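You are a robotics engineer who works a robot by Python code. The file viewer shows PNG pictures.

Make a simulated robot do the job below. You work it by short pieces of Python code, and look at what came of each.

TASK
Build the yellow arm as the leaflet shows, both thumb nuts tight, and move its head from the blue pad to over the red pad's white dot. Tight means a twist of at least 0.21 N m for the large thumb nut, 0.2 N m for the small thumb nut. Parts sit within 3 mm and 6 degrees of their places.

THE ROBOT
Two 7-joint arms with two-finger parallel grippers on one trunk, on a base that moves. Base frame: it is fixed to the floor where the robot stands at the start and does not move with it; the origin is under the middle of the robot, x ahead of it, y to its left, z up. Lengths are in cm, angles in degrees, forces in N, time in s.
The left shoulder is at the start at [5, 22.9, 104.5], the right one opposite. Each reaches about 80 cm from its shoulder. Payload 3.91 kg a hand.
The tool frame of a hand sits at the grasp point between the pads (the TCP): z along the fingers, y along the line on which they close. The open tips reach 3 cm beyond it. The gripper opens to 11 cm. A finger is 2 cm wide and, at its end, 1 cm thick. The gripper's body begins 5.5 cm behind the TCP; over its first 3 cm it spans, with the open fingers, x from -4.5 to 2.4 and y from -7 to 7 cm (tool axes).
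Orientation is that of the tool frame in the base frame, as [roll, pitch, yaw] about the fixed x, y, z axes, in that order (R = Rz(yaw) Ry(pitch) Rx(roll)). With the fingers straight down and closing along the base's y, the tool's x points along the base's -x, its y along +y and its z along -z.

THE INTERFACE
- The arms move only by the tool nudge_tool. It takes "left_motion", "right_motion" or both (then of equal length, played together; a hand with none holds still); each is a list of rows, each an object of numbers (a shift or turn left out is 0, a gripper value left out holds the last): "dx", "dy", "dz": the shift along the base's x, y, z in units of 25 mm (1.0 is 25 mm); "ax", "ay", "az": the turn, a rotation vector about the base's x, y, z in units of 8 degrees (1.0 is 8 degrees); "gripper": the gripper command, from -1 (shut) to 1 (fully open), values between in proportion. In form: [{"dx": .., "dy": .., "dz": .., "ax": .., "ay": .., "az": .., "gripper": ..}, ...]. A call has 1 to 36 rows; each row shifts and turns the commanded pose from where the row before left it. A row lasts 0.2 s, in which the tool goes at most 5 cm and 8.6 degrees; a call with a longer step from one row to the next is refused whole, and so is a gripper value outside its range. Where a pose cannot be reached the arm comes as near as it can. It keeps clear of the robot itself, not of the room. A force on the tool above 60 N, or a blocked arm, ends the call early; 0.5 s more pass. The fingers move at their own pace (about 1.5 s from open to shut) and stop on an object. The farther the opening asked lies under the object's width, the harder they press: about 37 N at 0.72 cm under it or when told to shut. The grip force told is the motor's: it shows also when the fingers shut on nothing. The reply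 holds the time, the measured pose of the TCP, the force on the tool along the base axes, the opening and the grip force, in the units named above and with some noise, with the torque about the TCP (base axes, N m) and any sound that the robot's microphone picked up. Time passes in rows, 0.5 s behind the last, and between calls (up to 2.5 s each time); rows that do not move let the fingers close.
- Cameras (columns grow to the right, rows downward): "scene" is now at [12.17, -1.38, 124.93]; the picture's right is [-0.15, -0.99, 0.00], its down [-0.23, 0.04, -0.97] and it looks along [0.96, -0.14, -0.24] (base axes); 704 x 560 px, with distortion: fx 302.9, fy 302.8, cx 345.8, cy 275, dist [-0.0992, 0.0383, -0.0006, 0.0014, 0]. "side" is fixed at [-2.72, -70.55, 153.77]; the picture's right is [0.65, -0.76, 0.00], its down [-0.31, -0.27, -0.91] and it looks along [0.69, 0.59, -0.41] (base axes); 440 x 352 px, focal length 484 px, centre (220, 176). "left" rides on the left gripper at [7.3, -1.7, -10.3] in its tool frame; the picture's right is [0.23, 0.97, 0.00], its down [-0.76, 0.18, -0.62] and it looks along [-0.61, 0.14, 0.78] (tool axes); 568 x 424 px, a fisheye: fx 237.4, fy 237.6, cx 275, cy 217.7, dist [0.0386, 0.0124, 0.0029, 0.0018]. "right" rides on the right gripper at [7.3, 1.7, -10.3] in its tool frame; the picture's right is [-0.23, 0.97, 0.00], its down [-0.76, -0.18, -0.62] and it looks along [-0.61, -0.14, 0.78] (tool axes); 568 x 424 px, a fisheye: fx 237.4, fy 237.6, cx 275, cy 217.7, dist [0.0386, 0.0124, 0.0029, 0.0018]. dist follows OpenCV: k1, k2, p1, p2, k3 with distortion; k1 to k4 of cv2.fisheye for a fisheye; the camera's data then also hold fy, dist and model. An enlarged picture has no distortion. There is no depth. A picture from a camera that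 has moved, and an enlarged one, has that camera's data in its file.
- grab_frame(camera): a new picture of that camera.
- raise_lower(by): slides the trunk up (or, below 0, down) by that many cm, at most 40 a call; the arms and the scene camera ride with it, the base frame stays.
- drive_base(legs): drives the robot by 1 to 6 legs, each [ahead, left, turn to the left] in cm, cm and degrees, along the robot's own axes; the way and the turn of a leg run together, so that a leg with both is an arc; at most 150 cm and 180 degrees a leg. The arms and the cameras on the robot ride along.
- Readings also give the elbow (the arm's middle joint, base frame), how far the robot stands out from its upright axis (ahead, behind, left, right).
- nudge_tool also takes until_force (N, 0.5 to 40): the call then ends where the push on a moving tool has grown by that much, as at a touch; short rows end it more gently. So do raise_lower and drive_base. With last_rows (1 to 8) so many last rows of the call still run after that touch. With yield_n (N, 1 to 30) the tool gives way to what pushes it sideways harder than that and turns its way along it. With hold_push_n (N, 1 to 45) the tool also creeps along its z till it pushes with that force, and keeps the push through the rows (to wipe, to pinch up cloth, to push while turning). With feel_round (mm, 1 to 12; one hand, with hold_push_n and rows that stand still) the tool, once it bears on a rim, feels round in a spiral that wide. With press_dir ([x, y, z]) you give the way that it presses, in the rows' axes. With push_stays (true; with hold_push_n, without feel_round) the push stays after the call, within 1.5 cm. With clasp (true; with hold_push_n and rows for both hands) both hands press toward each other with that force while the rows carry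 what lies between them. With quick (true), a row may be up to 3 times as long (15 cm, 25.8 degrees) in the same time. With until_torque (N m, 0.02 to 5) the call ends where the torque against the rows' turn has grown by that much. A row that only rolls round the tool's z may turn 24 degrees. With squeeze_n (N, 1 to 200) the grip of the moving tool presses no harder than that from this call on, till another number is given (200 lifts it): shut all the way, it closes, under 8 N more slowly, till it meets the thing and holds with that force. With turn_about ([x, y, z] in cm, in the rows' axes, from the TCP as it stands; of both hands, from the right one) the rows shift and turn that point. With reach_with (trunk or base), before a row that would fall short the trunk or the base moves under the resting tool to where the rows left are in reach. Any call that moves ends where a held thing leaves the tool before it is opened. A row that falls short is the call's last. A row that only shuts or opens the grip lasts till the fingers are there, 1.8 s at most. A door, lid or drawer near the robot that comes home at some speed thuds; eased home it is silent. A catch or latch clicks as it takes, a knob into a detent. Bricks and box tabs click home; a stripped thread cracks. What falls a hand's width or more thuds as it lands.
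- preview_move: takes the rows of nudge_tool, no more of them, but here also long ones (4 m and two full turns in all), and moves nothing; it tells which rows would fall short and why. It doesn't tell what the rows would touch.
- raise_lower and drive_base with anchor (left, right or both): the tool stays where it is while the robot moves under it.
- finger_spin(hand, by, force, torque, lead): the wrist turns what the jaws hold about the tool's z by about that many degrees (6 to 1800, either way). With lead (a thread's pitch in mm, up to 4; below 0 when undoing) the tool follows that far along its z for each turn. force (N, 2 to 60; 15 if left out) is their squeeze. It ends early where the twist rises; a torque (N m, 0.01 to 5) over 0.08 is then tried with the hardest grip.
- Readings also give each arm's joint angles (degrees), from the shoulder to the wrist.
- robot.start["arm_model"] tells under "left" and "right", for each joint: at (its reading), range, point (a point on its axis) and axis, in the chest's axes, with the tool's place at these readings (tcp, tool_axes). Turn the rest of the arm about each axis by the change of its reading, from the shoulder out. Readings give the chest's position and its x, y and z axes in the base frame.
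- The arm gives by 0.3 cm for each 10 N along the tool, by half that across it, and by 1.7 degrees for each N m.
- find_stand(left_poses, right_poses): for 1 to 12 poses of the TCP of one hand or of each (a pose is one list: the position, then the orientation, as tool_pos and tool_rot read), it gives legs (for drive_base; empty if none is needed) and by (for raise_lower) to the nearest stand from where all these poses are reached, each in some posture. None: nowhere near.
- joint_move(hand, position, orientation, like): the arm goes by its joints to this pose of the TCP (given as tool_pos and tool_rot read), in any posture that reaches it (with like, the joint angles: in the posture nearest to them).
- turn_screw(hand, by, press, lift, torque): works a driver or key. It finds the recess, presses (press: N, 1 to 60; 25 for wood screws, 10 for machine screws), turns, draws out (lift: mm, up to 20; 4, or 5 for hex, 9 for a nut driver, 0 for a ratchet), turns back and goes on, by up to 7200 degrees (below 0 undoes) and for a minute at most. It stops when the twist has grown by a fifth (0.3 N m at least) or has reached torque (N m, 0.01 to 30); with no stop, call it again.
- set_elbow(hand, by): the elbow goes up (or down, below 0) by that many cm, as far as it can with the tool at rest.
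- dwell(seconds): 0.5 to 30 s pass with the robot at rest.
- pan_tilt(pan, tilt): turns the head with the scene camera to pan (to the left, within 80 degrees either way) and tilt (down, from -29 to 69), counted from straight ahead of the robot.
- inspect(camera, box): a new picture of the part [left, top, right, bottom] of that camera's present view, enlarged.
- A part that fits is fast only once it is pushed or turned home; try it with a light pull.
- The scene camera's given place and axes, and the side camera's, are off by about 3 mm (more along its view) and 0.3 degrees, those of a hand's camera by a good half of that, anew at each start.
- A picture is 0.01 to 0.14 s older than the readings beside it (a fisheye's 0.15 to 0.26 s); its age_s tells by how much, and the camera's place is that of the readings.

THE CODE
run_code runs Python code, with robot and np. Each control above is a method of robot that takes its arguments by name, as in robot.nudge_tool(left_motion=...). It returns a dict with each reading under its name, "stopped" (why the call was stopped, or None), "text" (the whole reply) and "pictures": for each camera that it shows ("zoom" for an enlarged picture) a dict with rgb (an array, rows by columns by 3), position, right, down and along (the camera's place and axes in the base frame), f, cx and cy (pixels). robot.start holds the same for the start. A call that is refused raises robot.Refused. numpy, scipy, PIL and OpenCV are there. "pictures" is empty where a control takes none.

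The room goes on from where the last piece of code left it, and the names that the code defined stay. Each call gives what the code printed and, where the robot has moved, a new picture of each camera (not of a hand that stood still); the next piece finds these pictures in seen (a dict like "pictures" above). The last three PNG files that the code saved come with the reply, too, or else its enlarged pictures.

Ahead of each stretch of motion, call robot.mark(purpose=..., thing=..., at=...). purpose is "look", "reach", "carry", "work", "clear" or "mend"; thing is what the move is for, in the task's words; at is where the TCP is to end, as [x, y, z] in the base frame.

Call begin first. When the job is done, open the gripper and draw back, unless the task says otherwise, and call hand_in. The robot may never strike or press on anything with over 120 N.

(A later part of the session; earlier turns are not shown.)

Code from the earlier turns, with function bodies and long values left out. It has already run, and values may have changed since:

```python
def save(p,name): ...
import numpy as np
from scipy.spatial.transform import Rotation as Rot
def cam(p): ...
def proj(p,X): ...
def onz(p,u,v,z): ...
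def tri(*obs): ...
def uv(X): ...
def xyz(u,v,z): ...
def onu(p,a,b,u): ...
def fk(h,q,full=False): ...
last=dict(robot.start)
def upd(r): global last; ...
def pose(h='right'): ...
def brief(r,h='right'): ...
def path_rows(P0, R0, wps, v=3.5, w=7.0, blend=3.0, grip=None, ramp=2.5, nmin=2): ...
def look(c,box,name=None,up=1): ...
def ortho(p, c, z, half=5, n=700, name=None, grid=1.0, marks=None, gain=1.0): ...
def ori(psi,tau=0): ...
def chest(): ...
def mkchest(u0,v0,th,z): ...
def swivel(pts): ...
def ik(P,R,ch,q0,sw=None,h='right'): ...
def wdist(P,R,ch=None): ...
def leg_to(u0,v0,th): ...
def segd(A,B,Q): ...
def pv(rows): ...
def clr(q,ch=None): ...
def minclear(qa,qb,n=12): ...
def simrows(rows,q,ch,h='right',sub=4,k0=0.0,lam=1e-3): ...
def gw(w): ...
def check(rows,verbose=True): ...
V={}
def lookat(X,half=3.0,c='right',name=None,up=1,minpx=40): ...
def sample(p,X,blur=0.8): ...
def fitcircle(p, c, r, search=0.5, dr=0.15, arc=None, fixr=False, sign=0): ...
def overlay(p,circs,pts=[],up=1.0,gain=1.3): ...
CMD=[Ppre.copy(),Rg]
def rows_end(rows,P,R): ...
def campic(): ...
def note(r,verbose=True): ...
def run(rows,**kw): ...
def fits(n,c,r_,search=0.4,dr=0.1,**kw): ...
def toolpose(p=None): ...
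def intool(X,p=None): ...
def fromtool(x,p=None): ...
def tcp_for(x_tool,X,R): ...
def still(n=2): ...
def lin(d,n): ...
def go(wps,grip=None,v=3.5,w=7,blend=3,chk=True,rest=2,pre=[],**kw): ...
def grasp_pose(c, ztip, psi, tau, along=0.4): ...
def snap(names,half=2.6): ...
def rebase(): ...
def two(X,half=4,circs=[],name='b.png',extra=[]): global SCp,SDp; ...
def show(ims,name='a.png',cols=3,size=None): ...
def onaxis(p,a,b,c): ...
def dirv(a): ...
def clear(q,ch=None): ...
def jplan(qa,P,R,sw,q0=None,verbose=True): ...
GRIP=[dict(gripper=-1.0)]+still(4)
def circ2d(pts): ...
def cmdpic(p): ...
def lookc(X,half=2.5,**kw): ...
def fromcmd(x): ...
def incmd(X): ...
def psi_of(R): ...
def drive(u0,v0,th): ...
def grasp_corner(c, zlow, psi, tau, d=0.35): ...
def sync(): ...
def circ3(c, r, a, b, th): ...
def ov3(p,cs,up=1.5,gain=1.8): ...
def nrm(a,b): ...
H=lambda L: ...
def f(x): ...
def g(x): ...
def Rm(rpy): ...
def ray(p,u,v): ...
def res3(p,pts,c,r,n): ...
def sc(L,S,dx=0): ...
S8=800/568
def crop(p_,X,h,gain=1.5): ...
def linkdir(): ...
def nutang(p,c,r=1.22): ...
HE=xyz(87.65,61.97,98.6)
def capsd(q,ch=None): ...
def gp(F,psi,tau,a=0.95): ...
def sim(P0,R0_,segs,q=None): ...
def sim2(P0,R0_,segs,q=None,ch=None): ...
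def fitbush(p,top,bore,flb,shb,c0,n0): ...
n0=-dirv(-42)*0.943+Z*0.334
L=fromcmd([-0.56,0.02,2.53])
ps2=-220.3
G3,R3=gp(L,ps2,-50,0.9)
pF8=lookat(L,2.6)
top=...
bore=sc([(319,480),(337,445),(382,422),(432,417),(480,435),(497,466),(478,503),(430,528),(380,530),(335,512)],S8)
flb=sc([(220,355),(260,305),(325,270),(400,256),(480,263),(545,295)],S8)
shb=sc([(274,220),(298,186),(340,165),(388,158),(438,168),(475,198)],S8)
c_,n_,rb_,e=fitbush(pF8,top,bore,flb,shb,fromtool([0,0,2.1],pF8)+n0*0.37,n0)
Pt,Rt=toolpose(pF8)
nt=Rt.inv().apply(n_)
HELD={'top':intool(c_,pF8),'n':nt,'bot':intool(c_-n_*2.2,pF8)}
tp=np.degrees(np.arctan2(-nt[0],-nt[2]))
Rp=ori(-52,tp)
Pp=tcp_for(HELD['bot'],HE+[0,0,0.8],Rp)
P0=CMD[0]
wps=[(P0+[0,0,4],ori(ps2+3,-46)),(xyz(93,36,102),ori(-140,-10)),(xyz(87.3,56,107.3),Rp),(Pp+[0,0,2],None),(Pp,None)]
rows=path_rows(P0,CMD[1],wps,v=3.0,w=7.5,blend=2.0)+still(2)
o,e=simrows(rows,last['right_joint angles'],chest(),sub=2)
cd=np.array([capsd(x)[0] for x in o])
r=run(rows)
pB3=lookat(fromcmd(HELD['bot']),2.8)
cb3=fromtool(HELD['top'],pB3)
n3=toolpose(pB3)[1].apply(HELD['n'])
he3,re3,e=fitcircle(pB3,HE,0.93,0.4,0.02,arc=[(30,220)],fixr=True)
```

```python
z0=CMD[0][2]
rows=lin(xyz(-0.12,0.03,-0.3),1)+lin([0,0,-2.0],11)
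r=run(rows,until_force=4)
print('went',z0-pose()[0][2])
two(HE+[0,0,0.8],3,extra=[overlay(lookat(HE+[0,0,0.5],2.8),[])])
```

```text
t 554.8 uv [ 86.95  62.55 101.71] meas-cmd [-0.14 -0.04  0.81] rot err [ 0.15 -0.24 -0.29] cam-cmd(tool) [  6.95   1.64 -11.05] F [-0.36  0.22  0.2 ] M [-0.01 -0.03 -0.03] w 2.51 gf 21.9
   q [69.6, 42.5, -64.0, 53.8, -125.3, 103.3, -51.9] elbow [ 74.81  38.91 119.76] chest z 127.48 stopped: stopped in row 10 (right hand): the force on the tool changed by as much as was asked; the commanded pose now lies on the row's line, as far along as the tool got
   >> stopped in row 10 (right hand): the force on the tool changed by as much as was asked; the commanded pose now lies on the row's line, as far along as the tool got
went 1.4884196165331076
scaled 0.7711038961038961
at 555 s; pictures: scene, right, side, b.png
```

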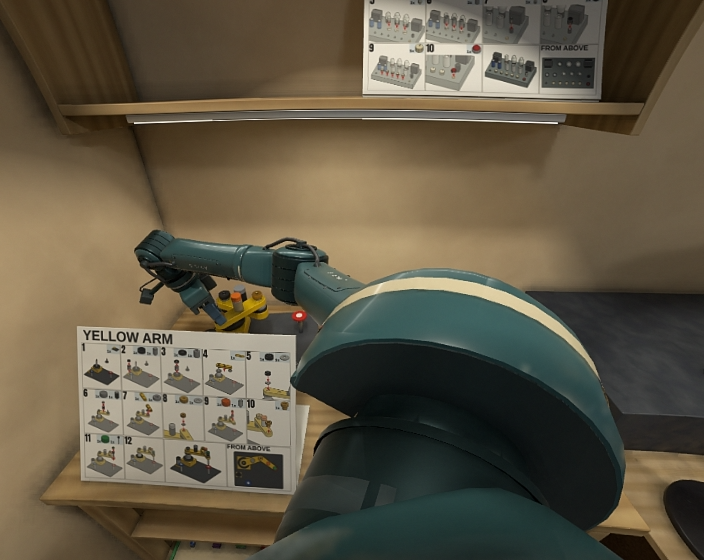

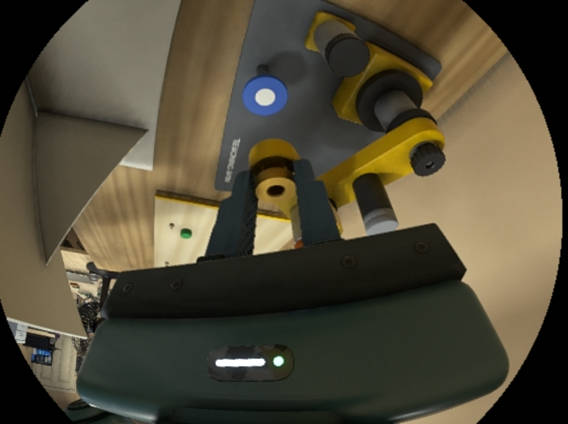

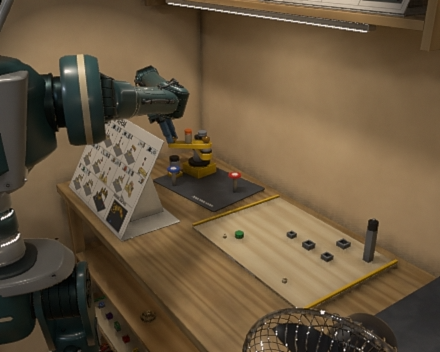

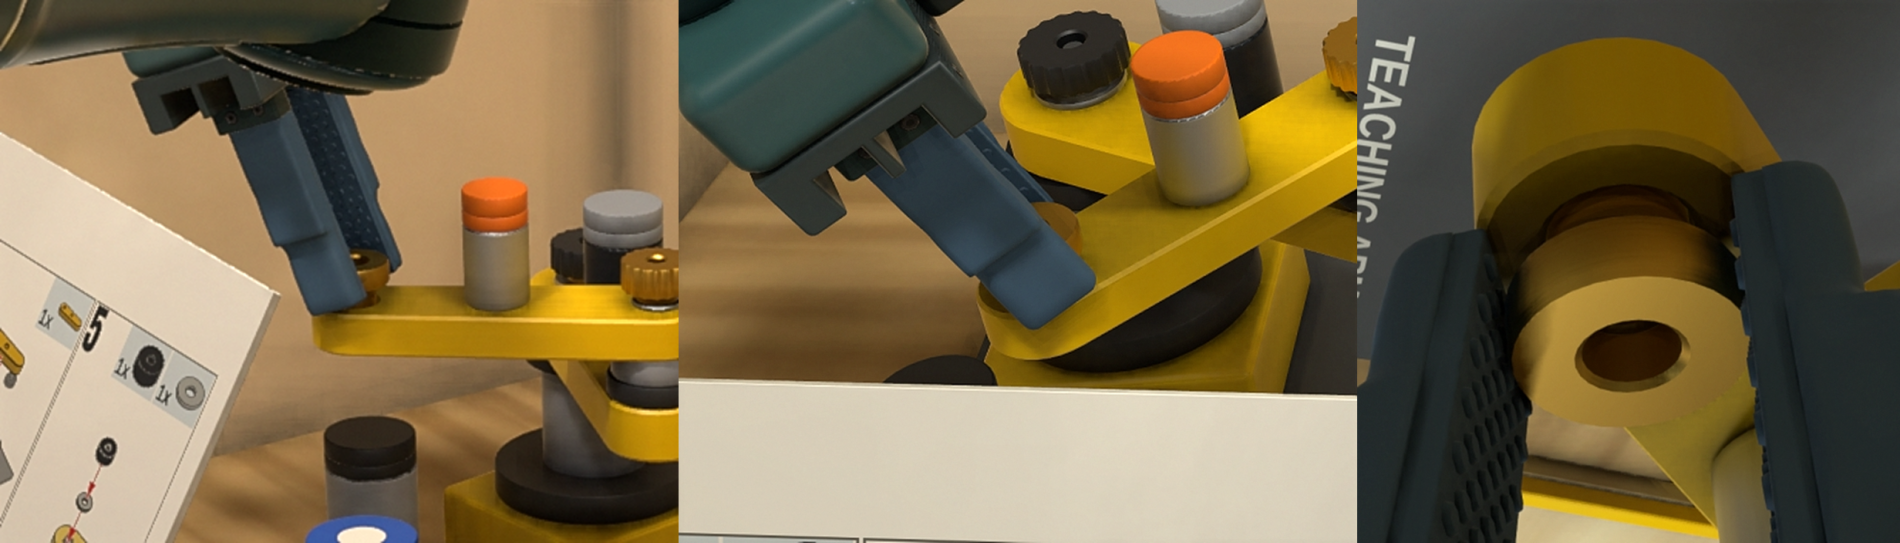

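```python
sync()
rows=lin([0,0,0.1],1)+[dict(gripper=gw(3.5))]+still(2)
r=run(rows)
pB5=lookat(HE+[0,0,0.5],2.8)
two(HE+[0,0,0.8],3,extra=[overlay(pB5,[(HE+[0,0,0.77],1.24)])])
for zz in [99.3,99.45,99.6]:
    cb5,rb5,e=fitcircle(pB5,xyz(87.55,61.97,zz),1.24,0.5,0.06);print(uv(cb5),rb5,e,intool(cb5,pB5))
```

```text
t 555.8 uv [ 86.94  62.54 101.7 ] meas-cmd [-0.08 -0.   -0.12] rot err [-0.01  0.03 -0.04] cam-cmd(tool) [  7.28   1.73 -10.17] F [-0.32  0.44 -0.5 ] M [-0.    0.01 -0.01] w 3.49 gf 0.0
   q [69.6, 42.6, -64.0, 53.8, -125.3, 103.3, -51.9] elbow [ 74.81  38.91 119.76] chest z 127.48 stopped: None
scaled 0.7711038961038961
[87.59 61.79 99.3 ] 1.251467271550037 0.0016454605534588817 [ 0.03 -0.09  2.58]
[87.5  61.95 99.45] 1.231582120831789 0.0016119035610320446 [ 0.15 -0.06  2.38]
[87.41 62.11 99.6 ] 1.2119132692697547 0.0017489159266735259 [ 0.26 -0.03  2.18]
at 556 s; pictures: scene, right, side, b.png
```

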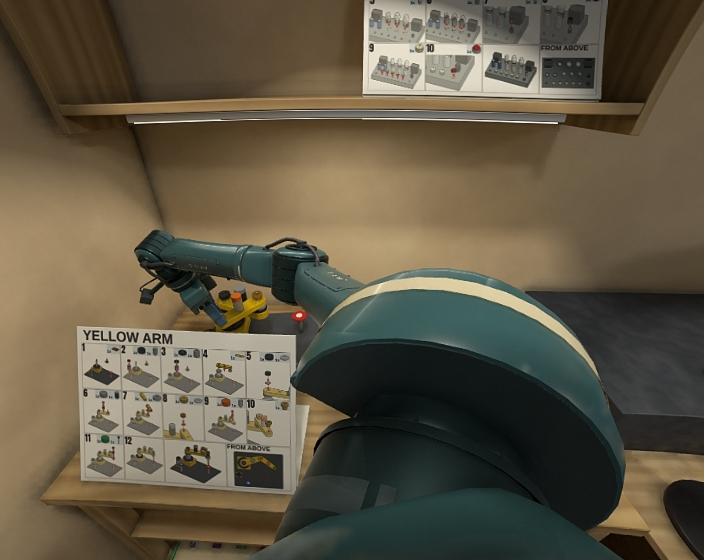

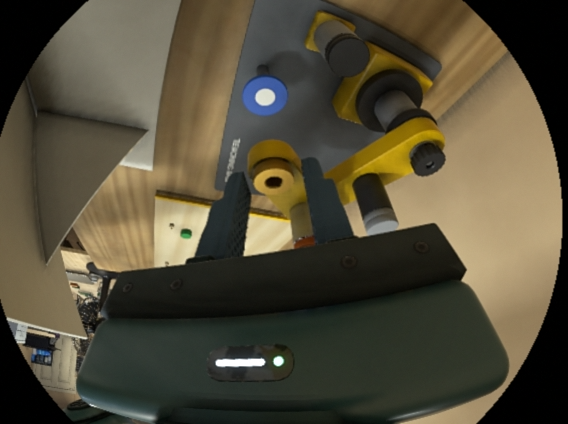

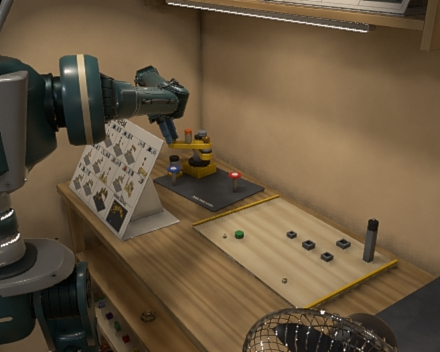

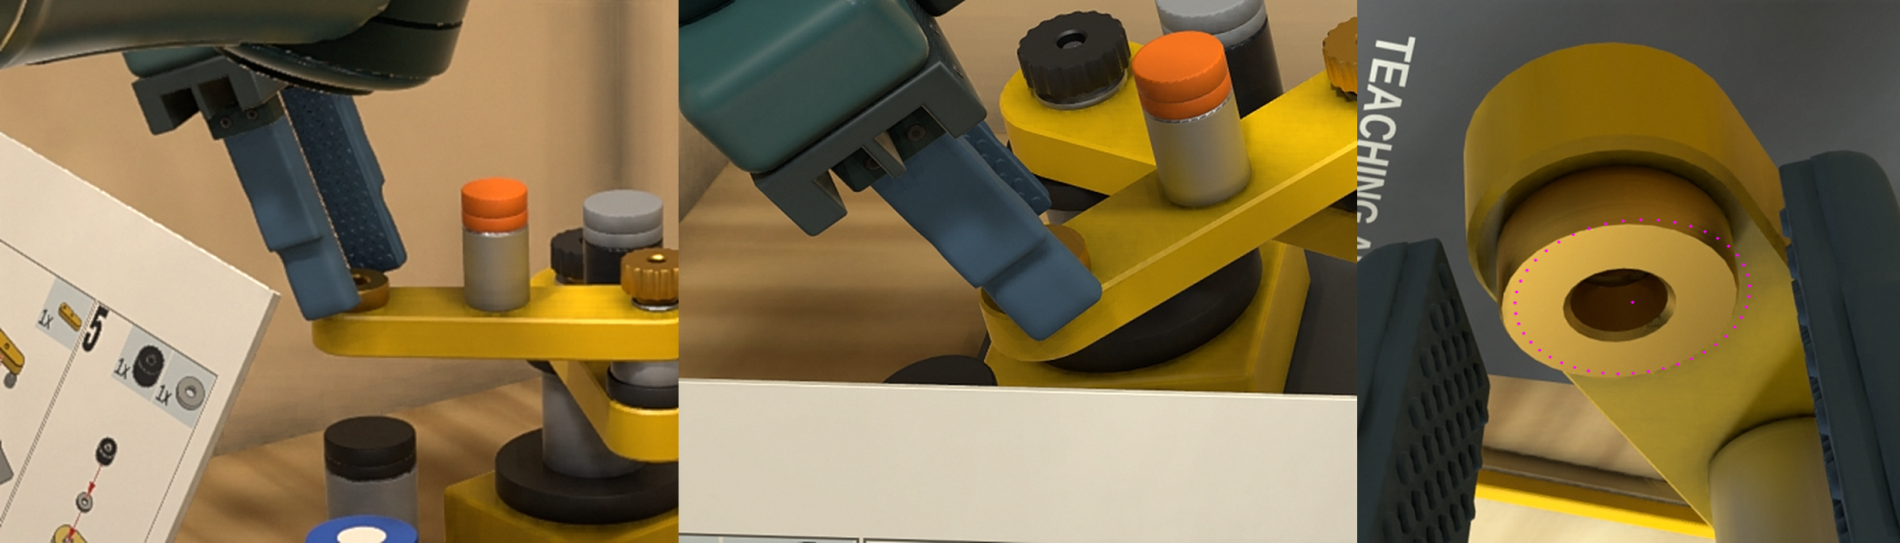

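```python
Tc=fromcmd([0.11,-0.07,2.45]);lowc=np.array([0.8,0,2.98])
Pq=tcp_for(lowc,Tc+[0,0,0.55],CMD[1])
robot.mark(purpose='work',thing='brass bush',at=list(Pq+[0,0,-0.6]))
r=run(path_rows(*CMD,[(Pq,None)],v=0.7,ramp=1.0)+[dict(gripper=gw(0.9))],squeeze_n=200)
z0=CMD[0][2]
r=run(lin([0,0,-1.4],8),until_force=11)
print('went',z0-pose()[0][2])
two(HE+[0,0,0.8],3,extra=[overlay(lookat(HE+[0,0,0.5],2.8),[])])
```

```text
t 557.5 uv [ 87.21  62.18 103.16] meas-cmd [-0.04  0.05  0.05] rot err [-0.01  0.03 -0.04] cam-cmd(tool) [  7.24   1.66 -10.33] F [-0.61 -0.05  0.4 ] M [0.01 0.01 0.04] w 0.79 gf 0.1
   q [70.5, 43.9, -63.7, 55.7, -124.8, 105.0, -51.9] elbow [ 74.94  38.44 120.6 ] chest z 127.48 stopped: None
t 559.8 uv [ 87.35  62.21 102.52] meas-cmd [0.1  0.08 0.81] rot err [-0.01  0.03 -0.04] cam-cmd(tool) [  7.03   1.85 -11.11] F [-0.1   0.39  3.5 ] M [-0.04 -0.02 -0.01] w 0.79 gf 0.0
   q [70.1, 43.5, -64.0, 54.7, -124.9, 104.0, -52.2] elbow [ 74.84  38.37 120.17] chest z 127.47 stopped: stopped in row 8 (right hand): the force on the tool changed by as much as was asked; the commanded pose now lies on the row's line, as far along as the tool got
   >> stopped in row 8 (right hand): the force on the tool changed by as much as was asked; the commanded pose now lies on the row's line, as far along as the tool got
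went 0.5921281377594596
scaled 0.7711038961038961
at 560 s; pictures: scene, right, side, b.png
```

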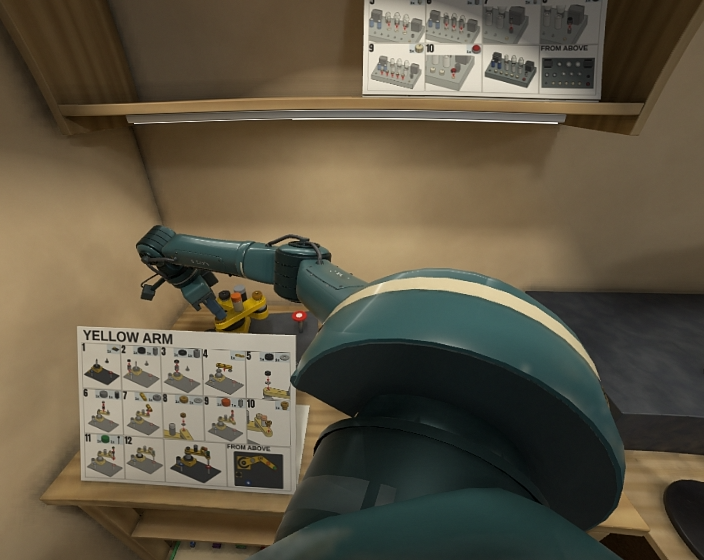

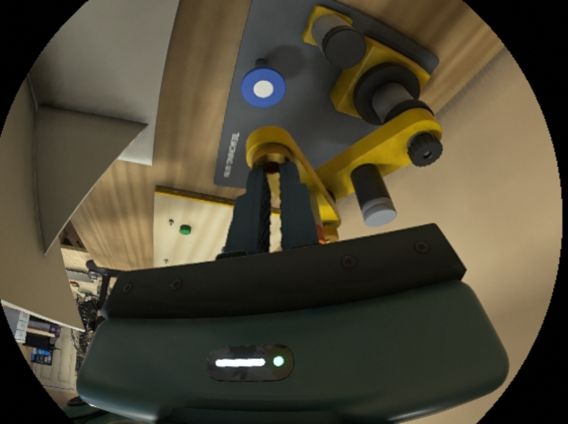

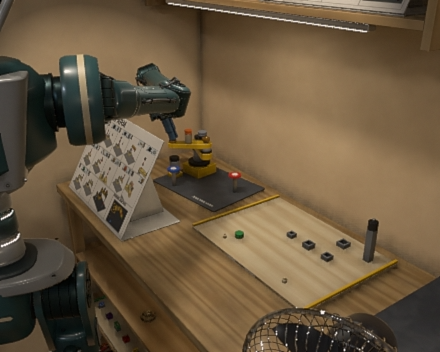

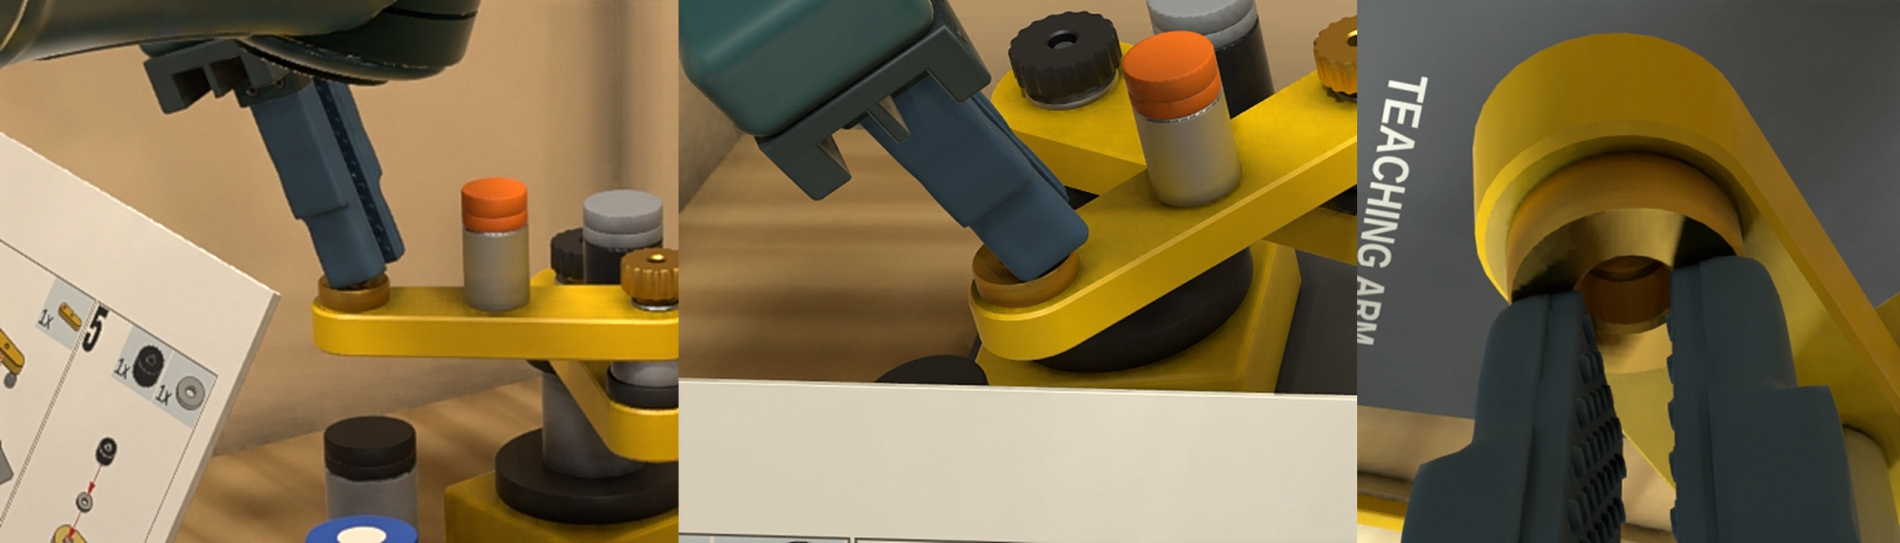

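```python
pG0=lookat(HE+[0,0,0.2]+dirv(128)*1.25,1.0,minpx=16)
r=run(lin([0,0,-1.1],7),until_force=13)
pG1=lookat(HE+[0,0,0.2]+dirv(128)*1.25,1.0,minpx=16)
pa=lookat(HE,1.0,c='scene');pb=lookat(HE,1.0,c='side')
show([overlay(pG0,[]),overlay(pG1,[]),crop(pa,HE,110),crop(pb,HE,60)],'a.png',size=700,cols=2)
```

```text
t 561.6 uv [ 87.39  62.24 102.52] meas-cmd [0.04 0.03 1.1 ] rot err [-0.01  0.03 -0.04] cam-cmd(tool) [  6.92   1.78 -11.39] F [0.14 1.89 3.  ] M [ 0.03  0.02 -0.02] w 0.79 gf 0.0
   q [70.3, 43.5, -64.2, 54.5, -124.8, 103.9, -52.3] elbow [ 75.12  38.83 120.37] chest z 127.46 stopped: stopped in row 7 (right hand): the force on the tool changed by as much as was asked; the commanded pose now lies on the row's line, as far along as the tool got
   >> stopped in row 7 (right hand): the force on the tool changed by as much as was asked; the commanded pose now lies on the row's line, as far along as the tool got
at 562 s; pictures: scene, side, a.png
```

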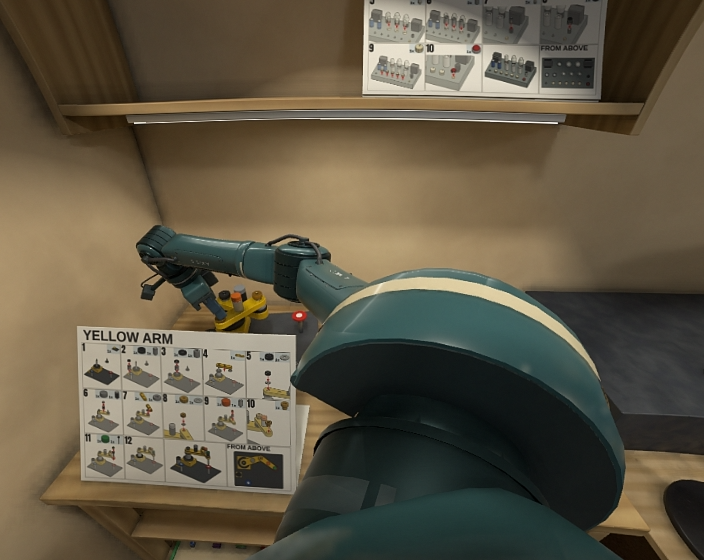

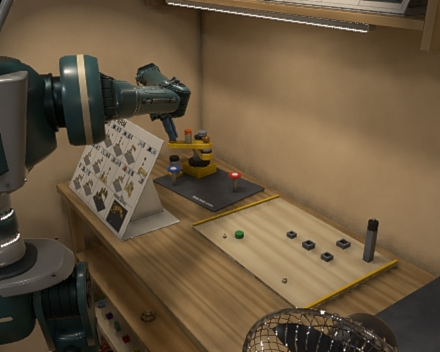

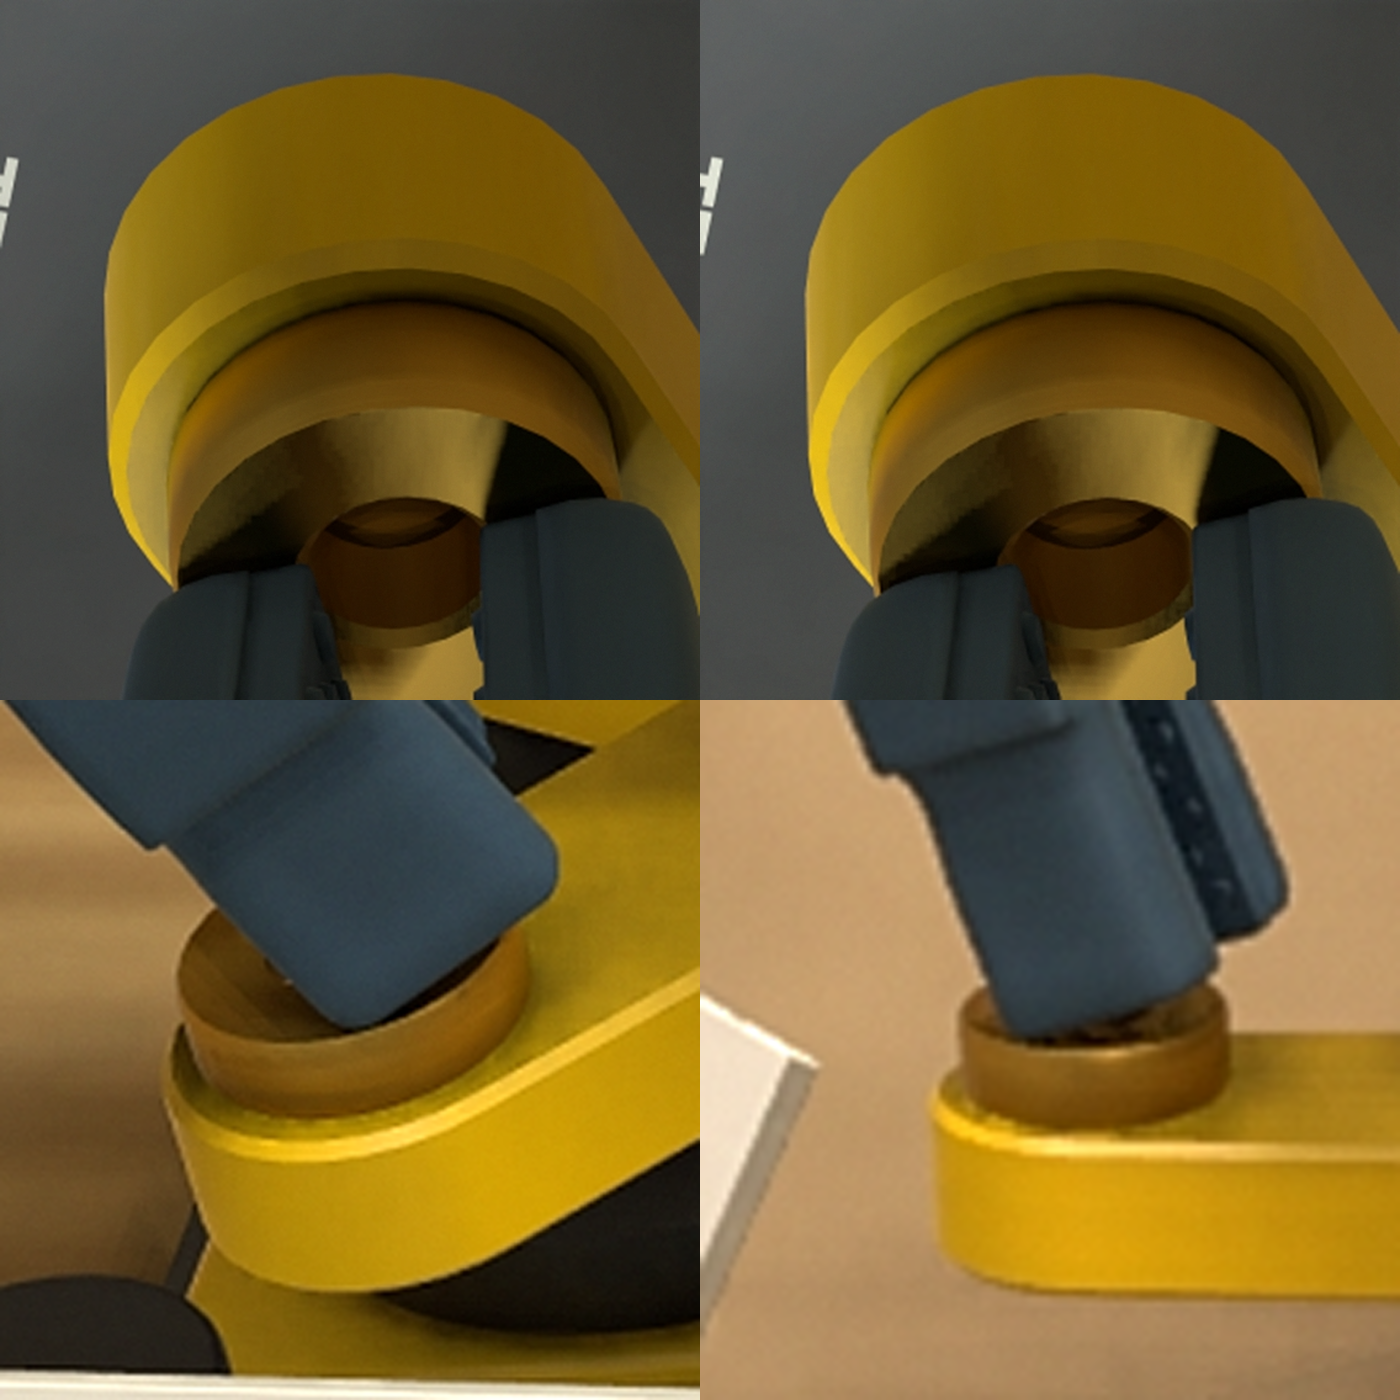

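```python
sync();P0,R0c=CMD
HB=xyz(87.6,61.95,99.38)
PR=xyz(106.1,-5.7,93.45)
for tau in [16,19]:
  Gp,Rg=gp(PR,-27,tau,0.75)
  for pp in [-52,-38,30,45]:
    Ph,Rp=gp(HB+[0,0,1.15+9.3+0.8],pp,tau,0.75)
    segs=[[(P0+[0,0,4.5],None),(xyz(88,48,107.5),None),(Gp+xyz(-4,8,9),Rg),(Gp+[0,0,3.5],None),(Gp,None)],[(Gp+[0,0,11],None),(xyz(93,35,113),ori((pp-27)/2,tau)),(Ph+xyz(0,-5,0.8),Rp),(Ph,None)],[(Ph-[0,0,10.5],None)]]
    res=sim2(P0,R0c,segs);print(tau,pp,res[:7],*res[7],capsd(res[7][-1])[0])
```

```text
16 -52 (66, np.float64(6.1), {'leaf': 4.8, 'wall': 5.4, 'shelf': 3.2}, 1562, 45, array([ -66.,   44., -147.,   21., -125.,   54., -170.]), array([114., 141.,  50., 101., -60., 111., -46.])) [ 114.  108. -147.   21.  -63.   56. -170.] [-66. 137.  49.  57. -75.  89. -51.] [-66. 141.  36.  58. -66.  73. -50.] [np.float64(21.4), np.float64(20.8), np.float64(16.3), np.float64(10.0), np.float64(7.5), np.float64(10.3), np.float64(10.5)]
16 -38 (66, np.float64(1.2), {'leaf': 3.6, 'wall': 5.4, 'shelf': 3.4}, 1478, 27, array([  16.,   44., -147.,   21., -131.,   54., -170.]), array([114., 125., -16., 101., -60., 115., -46.])) [ 114.  108. -147.   21.  -63.   56. -170.] [  74.   46.  -50.   63. -130.  115.  -69.] [  63.   45.  -51.   62. -131.  103.  -66.] [np.float64(5.1), np.float64(3.6), np.float64(5.3), np.float64(6.5), np.float64(5.3), np.float64(3.8), np.float64(9.0)]
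16 30 (66, np.float64(0.3), {'leaf': 1.5, 'wall': 5.4, 'shelf': 3.7}, 1359, 15, array([  31.,   44., -147.,   21., -131.,   54., -170.]), array([114., 126., -20., 103., -60., 111., -46.])) [ 114.  108. -147.   21.  -63.   56. -170.] [  58.   53.  -32.   81. -129.  105. -133.] [  46.   53.  -33.   80. -131.   92. -131.] [np.float64(7.2), np.float64(5.7), np.float64(4.7), np.float64(6.5), np.float64(5.9), np.float64(1.6), np.float64(9.1)]
16 45 (66, np.float64(0.3), {'leaf': 2.6, 'wall': 5.4, 'shelf': 3.7}, 1327, 15, array([  34.,   44., -147.,   21., -125.,   54., -170.]), array([114., 126., -24., 103., -60., 111., -46.])) [ 114.  108. -147.   21.  -63.   56. -170.] [  58.   56.  -32.   81. -123.  101. -147.] [  45.   56.  -34.   80. -125.   87. -146.] [np.float64(8.8), np.float64(7.3), np.float64(5.6), np.float64(7.1), np.float64(5.5), np.float64(2.6), np.float64(9.7)]
19 -52 (66, np.float64(2.7), {'leaf': 4.3, 'wall': 5.6, 'shelf': 4.0}, 1419, 14, array([  23.,   43., -139.,   32., -128.,   49., -163.]), array([101., 125., -13., 102., -64., 115., -46.])) [ 101.  110. -139.   32.  -64.   49. -163.] [  78.   43.  -58.   56. -127.  115.  -56.] [  68.   43.  -58.   54. -128.  103.  -54.] [np.float64(6.0), np.float64(4.5), np.float64(6.4), np.float64(7.4), np.float64(5.4), np.float64(6.2), np.float64(10.0)]
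19 -38 (66, np.float64(2.1), {'leaf': 3.1, 'wall': 5.6, 'shelf': 4.1}, 1392, 15, array([  25.,   44., -139.,   32., -132.,   49., -163.]), array([101., 125., -13., 102., -64., 115., -46.])) [ 101.  110. -139.   32.  -64.   49. -163.] [  74.   45.  -52.   63. -131.  115.  -68.] [  63.   45.  -53.   62. -132.  103.  -65.] [np.float64(5.1), np.float64(3.6), np.float64(5.2), np.float64(6.2), np.float64(5.2), np.float64(3.3), np.float64(9.1)]
19 30 (66, np.float64(0.0), {'leaf': 0.5, 'wall': 5.6, 'shelf': 4.5}, 1256, 10, array([  36.,   44., -139.,   32., -131.,   49., -163.]), array([101., 127., -26., 106., -64., 111., -46.])) [ 101.  110. -139.   32.  -64.   49. -163.] [  58.   56.  -34.   84. -128.  103. -130.] [  45.   55.  -36.   83. -131.   89. -128.] [np.float64(8.2), np.float64(6.7), np.float64(4.7), np.float64(5.5), np.float64(5.1), np.float64(0.3), np.float64(8.6)]
19 45 (66, np.float64(0.0), {'leaf': 1.7, 'wall': 5.6, 'shelf': 4.5}, 1225, 10, array([  39.,   44., -139.,   32., -125.,   49., -163.]), array([101., 127., -30., 106., -64., 111., -46.])) [ 101.  110. -139.   32.  -64.   49. -163.] [  57.   59.  -35.   85. -122.   98. -144.] [  45.   59.  -37.   84. -125.   84. -142.] [np.float64(10.3), np.float64(8.8), np.float64(6.4), np.float64(6.6), np.float64(5.1), np.float64(2.0), np.float64(9.3)]
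at 562 s; pictures: none, as the robot has not moved
```

```python
def elb(q,ch=None):
    c,C=ch or chest();p,T,pts,_=fk('right',q,True);return uv((C@pts.T).T[3]+c).round(0),uv((C@pts.T).T[5]+c).round(0)
def raise_elbow(q,dz,ch=None):
    q=np.array(q,float);c,C=ch or chest();p0,T0=fk('right',q);z0=(C@fk('right',q,True)[2][3])[2]
    for it in range(200):
        p,T,pts,ax=fk('right',q,True);J=np.vstack([np.cross(ax,p-pts).T/100,ax.T*0.3]);nl=np.linalg.svd(J)[2][-1]
        z=(C@pts[3])[2];g=(C@fk('right',q+nl*0.5,True)[2][3])[2]-z
        if abs(z-z0-dz)<0.1 or abs(g)<1e-3: break
        e=np.concatenate([(p0-p)/100,(Rot.from_matrix(T0@T.T)).as_rotvec()*0.3])
        q=q+nl*0.5*np.sign(g)*np.sign(z0+dz-z)+np.degrees(np.linalg.pinv(J)@e)
    return q
def trace(P,R,wps,q,step=3,**kw):
    rows=path_rows(P,R,wps,**{**dict(v=3.6,w=7.5,blend=2.5),**kw});o,e=simrows(rows,q,chest(),sub=2)
    for x in list(o[::step])+[o[-1]]: print('   ',x.round(0),*elb(x),{k:float(v) for k,v in clear(x).items() if k in('leaf','wall','shelf')})
    print('  err',e.max().round(1),len(rows));return o[-1],*rows_end(rows,P,R)
tau=20
Gp,Rg=gp(PR,-42,tau,0.75);Ph,Rp=gp(HB+[0,0,1.15+9.3+0.8],-55,tau,0.75)
q=np.array(last['right_joint angles'])
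q,P,R=trace(P0,R0c,[(P0+[0,0,4.5],None),(xyz(88.5,48,107.5),None),(Gp+xyz(-4,8,7),Rg),(Gp+[0,0,3.5],None),(Gp,None)],q)
q,P,R=trace(P,R,[(Gp+[0,0,11],None),(xyz(94,30,112),ori(-48,tau)),(Ph+xyz(0,-5,0.8),Rp),(Ph,None)],q)
```

```text
[  70.   44.  -64.   54. -125.  104.  -52.] [ 75.  39. 120.] [ 83.  68. 120.] {'leaf': 4.8, 'wall': 21.9, 'shelf': 15.7}
    [  73.   48.  -63.   62. -123.  110.  -52.] [ 76.  37. 122.] [ 83.  66. 125.] {'leaf': 6.5, 'wall': 21.8, 'shelf': 11.5}
    [  64.   69.  -59.   86. -115.  110.  -47.] [ 79.  26. 123.] [ 84.  55. 125.] {'leaf': 7.4, 'wall': 21.0, 'shelf': 10.8}
    [  55.   88.  -60.   97. -108.   98.  -52.] [ 78.  16. 127.] [ 87.  45. 124.] {'leaf': 9.4, 'wall': 18.6, 'shelf': 10.7}
    [  51.  105.  -68.  100. -102.   81.  -62.] [ 75.  10. 132.] [ 89.  35. 123.] {'leaf': 11.9, 'wall': 15.9, 'shelf': 9.6}
    [ 51. 116. -80.  95. -97.  66. -77.] [ 72.   6. 135.] [ 92.  24. 122.] {'leaf': 17.4, 'wall': 13.2, 'shelf': 8.9}
    [ 54. 121. -92.  84. -90.  55. -97.] [ 71.   4. 136.] [ 95.  14. 121.] {'leaf': 26.1, 'wall': 10.5, 'shelf': 8.9}
    [  65.  118. -107.   63.  -78.   50. -122.] [ 71.   4. 132.] [ 98.   4. 119.] {'leaf': 30.2, 'wall': 7.3, 'shelf': 10.1}
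    [  93.  107. -140.   34.  -62.   48. -143.] [ 74.   7. 125.] [101.  -1. 114.] {'leaf': 28.1, 'wall': 4.6, 'shelf': 14.8}
    [  97.  107. -144.   33.  -62.   48. -144.] [ 74.   7. 125.] [101.  -1. 113.] {'leaf': 27.9, 'wall': 4.6, 'shelf': 15.3}
  err 0.0 25
    [  97.  107. -144.   33.  -62.   48. -144.] [ 74.   7. 125.] [101.  -1. 113.] {'leaf': 27.9, 'wall': 4.6, 'shelf': 15.3}
    [  74.  111. -117.   41.  -67.   53. -140.] [ 73.   5. 129.] [101.  -1. 120.] {'leaf': 29.4, 'wall': 4.6, 'shelf': 10.6}
    [  56.  120.  -95.   62.  -75.   56. -124.] [ 71.   4. 135.] [ 99.   5. 125.] {'leaf': 30.4, 'wall': 6.3, 'shelf': 6.2}
    [  46.  123.  -82.   82.  -83.   60. -101.] [ 70.   5. 138.] [ 96.  15. 127.] {'leaf': 27.7, 'wall': 9.4, 'shelf': 5.0}
    [ 40. 121. -67.  94. -88.  69. -82.] [ 71.   7. 139.] [ 93.  24. 128.] {'leaf': 20.0, 'wall': 12.4, 'shelf': 4.2}
    [ 34. 112. -49.  99. -92.  83. -67.] [ 74.  10. 137.] [ 90.  34. 130.] {'leaf': 15.5, 'wall': 15.5, 'shelf': 4.5}
    [  32.   87.  -24.   95. -109.  109.  -57.] [ 78.  16. 126.] [ 88.  45. 130.] {'leaf': 13.3, 'wall': 17.8, 'shelf': 4.8}
    [  61.   66.  -43.   84. -121.  115.  -53.] [ 79.  27. 122.] [ 85.  55. 131.] {'leaf': 11.7, 'wall': 19.8, 'shelf': 5.2}
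    [  80.   49.  -64.   63. -120.  115.  -50.] [ 77.  37. 125.] [ 83.  65. 131.] {'leaf': 10.0, 'wall': 21.8, 'shelf': 6.3}
    [  82.   44.  -66.   54. -122.  115.  -52.] [ 75.  39. 125.] [ 83.  68. 131.] {'leaf': 9.9, 'wall': 21.9, 'shelf': 6.7}
  err 2.2 26
at 562 s; pictures: none, as the robot has not moved
```

```python
for tau,pk,pp in [(13,-38,-45),(14,-38,-45)]:
    Gp,Rg=gp(PR,pk,tau,0.9);Ph,Rp=gp(HB+[0,0,1.15+9.3+0.8],pp,tau,0.9)
    q=np.array(last['right_joint angles'])
    q,P,R=trace(P0,R0c,[(P0+[0,0,4.5],None),(xyz(88.5,48,108),None),(Gp+[0,0,13.2],Rg)],q,step=5)
    q,P,R=trace(P,R,[(Gp+[0,0,10],None)],q,step=9)
    q,P,R=trace(P,R,[(Gp+xyz(-1,1.5,14),None),(xyz(94,30,112),ori(-42,tau)),(Ph+xyz(0,-5,0.6),Rp),(Ph,None)],q,step=4)
    q,P,R=trace(P,R,[(Ph-[0,0,10.5],None)],q,step=9);print(capsd(q))
```

```text
[  70.   44.  -64.   54. -125.  104.  -52.] [ 75.  39. 120.] [ 83.  68. 120.] {'leaf': 4.8, 'wall': 21.9, 'shelf': 15.7}
    [  67.   62.  -60.   79. -118.  111.  -48.] [ 79.  29. 122.] [ 84.  59. 125.] {'leaf': 7.2, 'wall': 21.3, 'shelf': 10.8}
    [  56.   95.  -61.   97. -104.   95.  -57.] [ 78.  13. 129.] [ 88.  42. 126.] {'leaf': 11.9, 'wall': 17.4, 'shelf': 8.7}
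    [ 56. 117. -76.  92. -93.  74. -85.] [ 72.   5. 135.] [ 94.  24. 127.] {'leaf': 19.5, 'wall': 12.2, 'shelf': 6.2}
    [  64.  120.  -90.   65.  -81.   67. -124.] [ 70.   3. 134.] [ 99.   7. 127.] {'leaf': 30.4, 'wall': 7.1, 'shelf': 5.9}
    [  75.  109.  -99.   26.  -73.   73. -155.] [ 74.   6. 129.] [102.  -3. 127.] {'leaf': 28.9, 'wall': 4.2, 'shelf': 6.6}
  err 0.0 24
    [  75.  109.  -99.   26.  -73.   73. -155.] [ 74.   6. 129.] [102.  -3. 127.] {'leaf': 28.9, 'wall': 4.2, 'shelf': 6.6}
    [  84.  108. -109.   25.  -71.   69. -156.] [ 74.   7. 128.] [102.  -3. 124.] {'leaf': 28.5, 'wall': 4.2, 'shelf': 9.0}
  err 0.0 2
    [  84.  108. -109.   25.  -71.   69. -156.] [ 74.   7. 128.] [102.  -3. 124.] {'leaf': 28.5, 'wall': 4.2, 'shelf': 9.0}
    [  65.  120.  -89.   59.  -78.   70. -133.] [ 70.   3. 133.] [100.   4. 128.] {'leaf': 30.4, 'wall': 6.8, 'shelf': 4.9}
    [  57.  122.  -77.   85.  -84.   72. -104.] [ 70.   3. 136.] [ 96.  18. 129.] {'leaf': 25.3, 'wall': 10.9, 'shelf': 3.7}
    [ 51. 112. -61.  96. -90.  83. -79.] [ 74.   7. 135.] [ 91.  31. 130.] {'leaf': 16.8, 'wall': 15.1, 'shelf': 4.1}
    [  52.   87.  -44.   93. -103.  105.  -63.] [ 79.  17. 127.] [ 88.  45. 131.] {'leaf': 13.5, 'wall': 18.5, 'shelf': 4.0}
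    [  69.   59.  -48.   76. -119.  115.  -59.] [ 78.  31. 122.] [ 85.  59. 132.] {'leaf': 10.5, 'wall': 21.7, 'shelf': 5.1}
    [  76.   47.  -53.   61. -124.  114.  -62.] [ 76.  38. 123.] [ 84.  65. 131.] {'leaf': 8.2, 'wall': 22.1, 'shelf': 5.7}
  err 0.5 23
    [  76.   47.  -53.   61. -124.  114.  -62.] [ 76.  38. 123.] [ 84.  65. 131.] {'leaf': 8.2, 'wall': 22.1, 'shelf': 5.7}
    [  65.   46.  -54.   59. -125.  102.  -60.] [ 76.  37. 119.] [ 84.  65. 121.] {'leaf': 4.4, 'wall': 22.1, 'shelf': 15.0}
  err 0.0 6
([np.float64(5.9), np.float64(4.4), np.float64(6.1), np.float64(7.2), np.float64(5.5), np.float64(5.3), np.float64(9.6)], array([ 75.5,  36.6, 118.8]))
    [  70.   44.  -64.   54. -125.  104.  -52.] [ 75.  39. 120.] [ 83.  68. 120.] {'leaf': 4.8, 'wall': 21.9, 'shelf': 15.7}
    [  67.   62.  -60.   79. -118.  111.  -48.] [ 79.  29. 122.] [ 84.  59. 125.] {'leaf': 7.2, 'wall': 21.3, 'shelf': 10.8}
    [  56.   95.  -61.   97. -104.   95.  -57.] [ 78.  14. 129.] [ 88.  42. 126.] {'leaf': 11.9, 'wall': 17.4, 'shelf': 8.7}
    [ 56. 117. -76.  92. -93.  74. -85.] [ 72.   5. 135.] [ 93.  24. 127.] {'leaf': 19.4, 'wall': 12.3, 'shelf': 6.3}
    [  64.  121.  -90.   66.  -81.   67. -123.] [ 70.   3. 134.] [ 99.   7. 127.] {'leaf': 30.4, 'wall': 7.2, 'shelf': 5.9}
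    [  74.  111.  -98.   30.  -74.   71. -153.] [ 73.   6. 130.] [102.  -3. 127.] {'leaf': 29.2, 'wall': 4.3, 'shelf': 6.6}
  err 0.0 24
    [  74.  111.  -98.   30.  -74.   71. -153.] [ 73.   6. 130.] [102.  -3. 127.] {'leaf': 29.2, 'wall': 4.3, 'shelf': 6.6}
    [  82.  109. -108.   29.  -72.   68. -153.] [ 74.   6. 128.] [102.  -3. 124.] {'leaf': 28.9, 'wall': 4.3, 'shelf': 8.9}
  err 0.0 2
    [  82.  109. -108.   29.  -72.   68. -153.] [ 74.   6. 128.] [102.  -3. 124.] {'leaf': 28.9, 'wall': 4.3, 'shelf': 8.9}
    [  65.  121.  -90.   60.  -79.   69. -132.] [ 70.   3. 134.] [ 99.   4. 128.] {'leaf': 30.4, 'wall': 6.9, 'shelf': 4.9}
    [  56.  122.  -77.   86.  -85.   72. -102.] [ 70.   3. 136.] [ 95.  18. 129.] {'leaf': 25.0, 'wall': 11.0, 'shelf': 3.7}
    [ 51. 112. -61.  97. -91.  84. -79.] [ 74.   7. 135.] [ 91.  32. 130.] {'leaf': 16.6, 'wall': 15.2, 'shelf': 4.2}
    [  52.   86.  -44.   93. -105.  105.  -63.] [ 79.  17. 126.] [ 88.  45. 131.] {'leaf': 13.4, 'wall': 18.6, 'shelf': 4.1}
    [  69.   58.  -49.   76. -119.  115.  -59.] [ 78.  31. 122.] [ 84.  59. 132.] {'leaf': 10.5, 'wall': 21.8, 'shelf': 5.3}
    [  76.   47.  -54.   60. -125.  114.  -62.] [ 76.  38. 123.] [ 84.  66. 131.] {'leaf': 8.3, 'wall': 22.2, 'shelf': 5.9}
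  err 0.6 23
    [  76.   47.  -54.   60. -125.  114.  -62.] [ 76.  38. 123.] [ 84.  66. 131.] {'leaf': 8.3, 'wall': 22.2, 'shelf': 5.9}
    [  65.   46.  -55.   59. -125.  102.  -60.] [ 75.  37. 119.] [ 84.  66. 121.] {'leaf': 4.5, 'wall': 22.2, 'shelf': 15.1}
  err 0.0 6
([np.float64(6.0), np.float64(4.5), np.float64(6.1), np.float64(7.1), np.float64(5.4), np.float64(5.1), np.float64(9.5)], array([ 75.5,  36.8, 119. ]))
at 562 s; pictures: none, as the robot has not moved
```

```python
tau=14;pk=-38
Gp,Rg=gp(PR,pk,tau,0.9)
robot.mark(purpose='clear',thing='brass bush',at=list(P0+[0,0,4.5]))
wps=[(P0+[0,0,4.5],None),(xyz(88.5,48,108),None),(Gp+[0,0,13.4],Rg)]
rows=path_rows(P0,R0c,wps,v=3.8,w=7.5,blend=2.5,grip=None)+still(1);rows[3]['gripper']=gw(4.5)
m,e=check(rows);ok=pv(rows);assert ok and min(m.values())>3
robot.mark(purpose='reach',thing='probe',at=list(Gp))
r=run(rows);sync()
V['probe']=[lookat(PR,3.0)]
print(clear(np.array(last['right_joint angles']),(chest()[0]-[0,0,10],chest()[1])))
r=robot.raise_lower(by=-10,until_force=8);CMD[0]=CMD[0]-[0,0,10];note(r);sync()
pP1=lookat(PR,3.0);V['probe'].append(pP1)
ims=fits('probe',xyz(106.1,-5.7,94.2),1.36,search=0.7,dr=0.1)
show(ims+[crop(lookat(PR,3,c='side'),PR,130,1.3)],'a.png')
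```

```text
rows 24 clear {'leaf': 4.8, 'wall': 4.3, 'left': 10.9, 'shelf': 5.6} maxerr 0.0 q end [  74.  111.  -98.   30.  -74.   71. -153.]
preview: every row is in reach
t 566.8 uv [105.56  -5.39 108.79] meas-cmd [-0.14  0.   -0.1 ] rot err [-0.15  0.12  0.05] cam-cmd(tool) [  7.27   1.46 -10.17] F [0.17 0.15 1.4 ] M [0.01 0.   0.01] w 4.51 gf 0.0
   q [74.7, 111.0, -98.3, 30.5, -74.2, 70.9, -152.9] elbow [ 73.12   5.71 129.71] chest z 127.53 stopped: None
{'leaf': np.float64(24.7), 'wall': np.float64(4.4), 'left': np.float64(56.3), 'shelf': np.float64(16.4), 'tcp': array([106.,  -5.,  99.])}
t 573.5 uv [105.6   -5.46  98.92] meas-cmd [0.02 0.03 0.13] rot err [-0.07 -0.07 -0.03] cam-cmd(tool) [  7.32   1.65 -10.31] F [ 0.85 -0.1  -0.6 ] M [ 0.   -0.01 -0.01] w 4.51 gf 0.0
   q [76.2, 111.3, -97.7, 30.9, -76.3, 71.3, -152.5] elbow [ 73.03   5.52 119.63] chest z 117.78 stopped: None
  probe [105.63  -5.7   94.2 ] 1.294 0.004
  probe [105.57  -5.67  94.2 ] 1.29 0.005
  tri [105.67  -5.77  94.02] [0.02, 0.02]
at 574 s; pictures: scene, right, left, side, a.png
```

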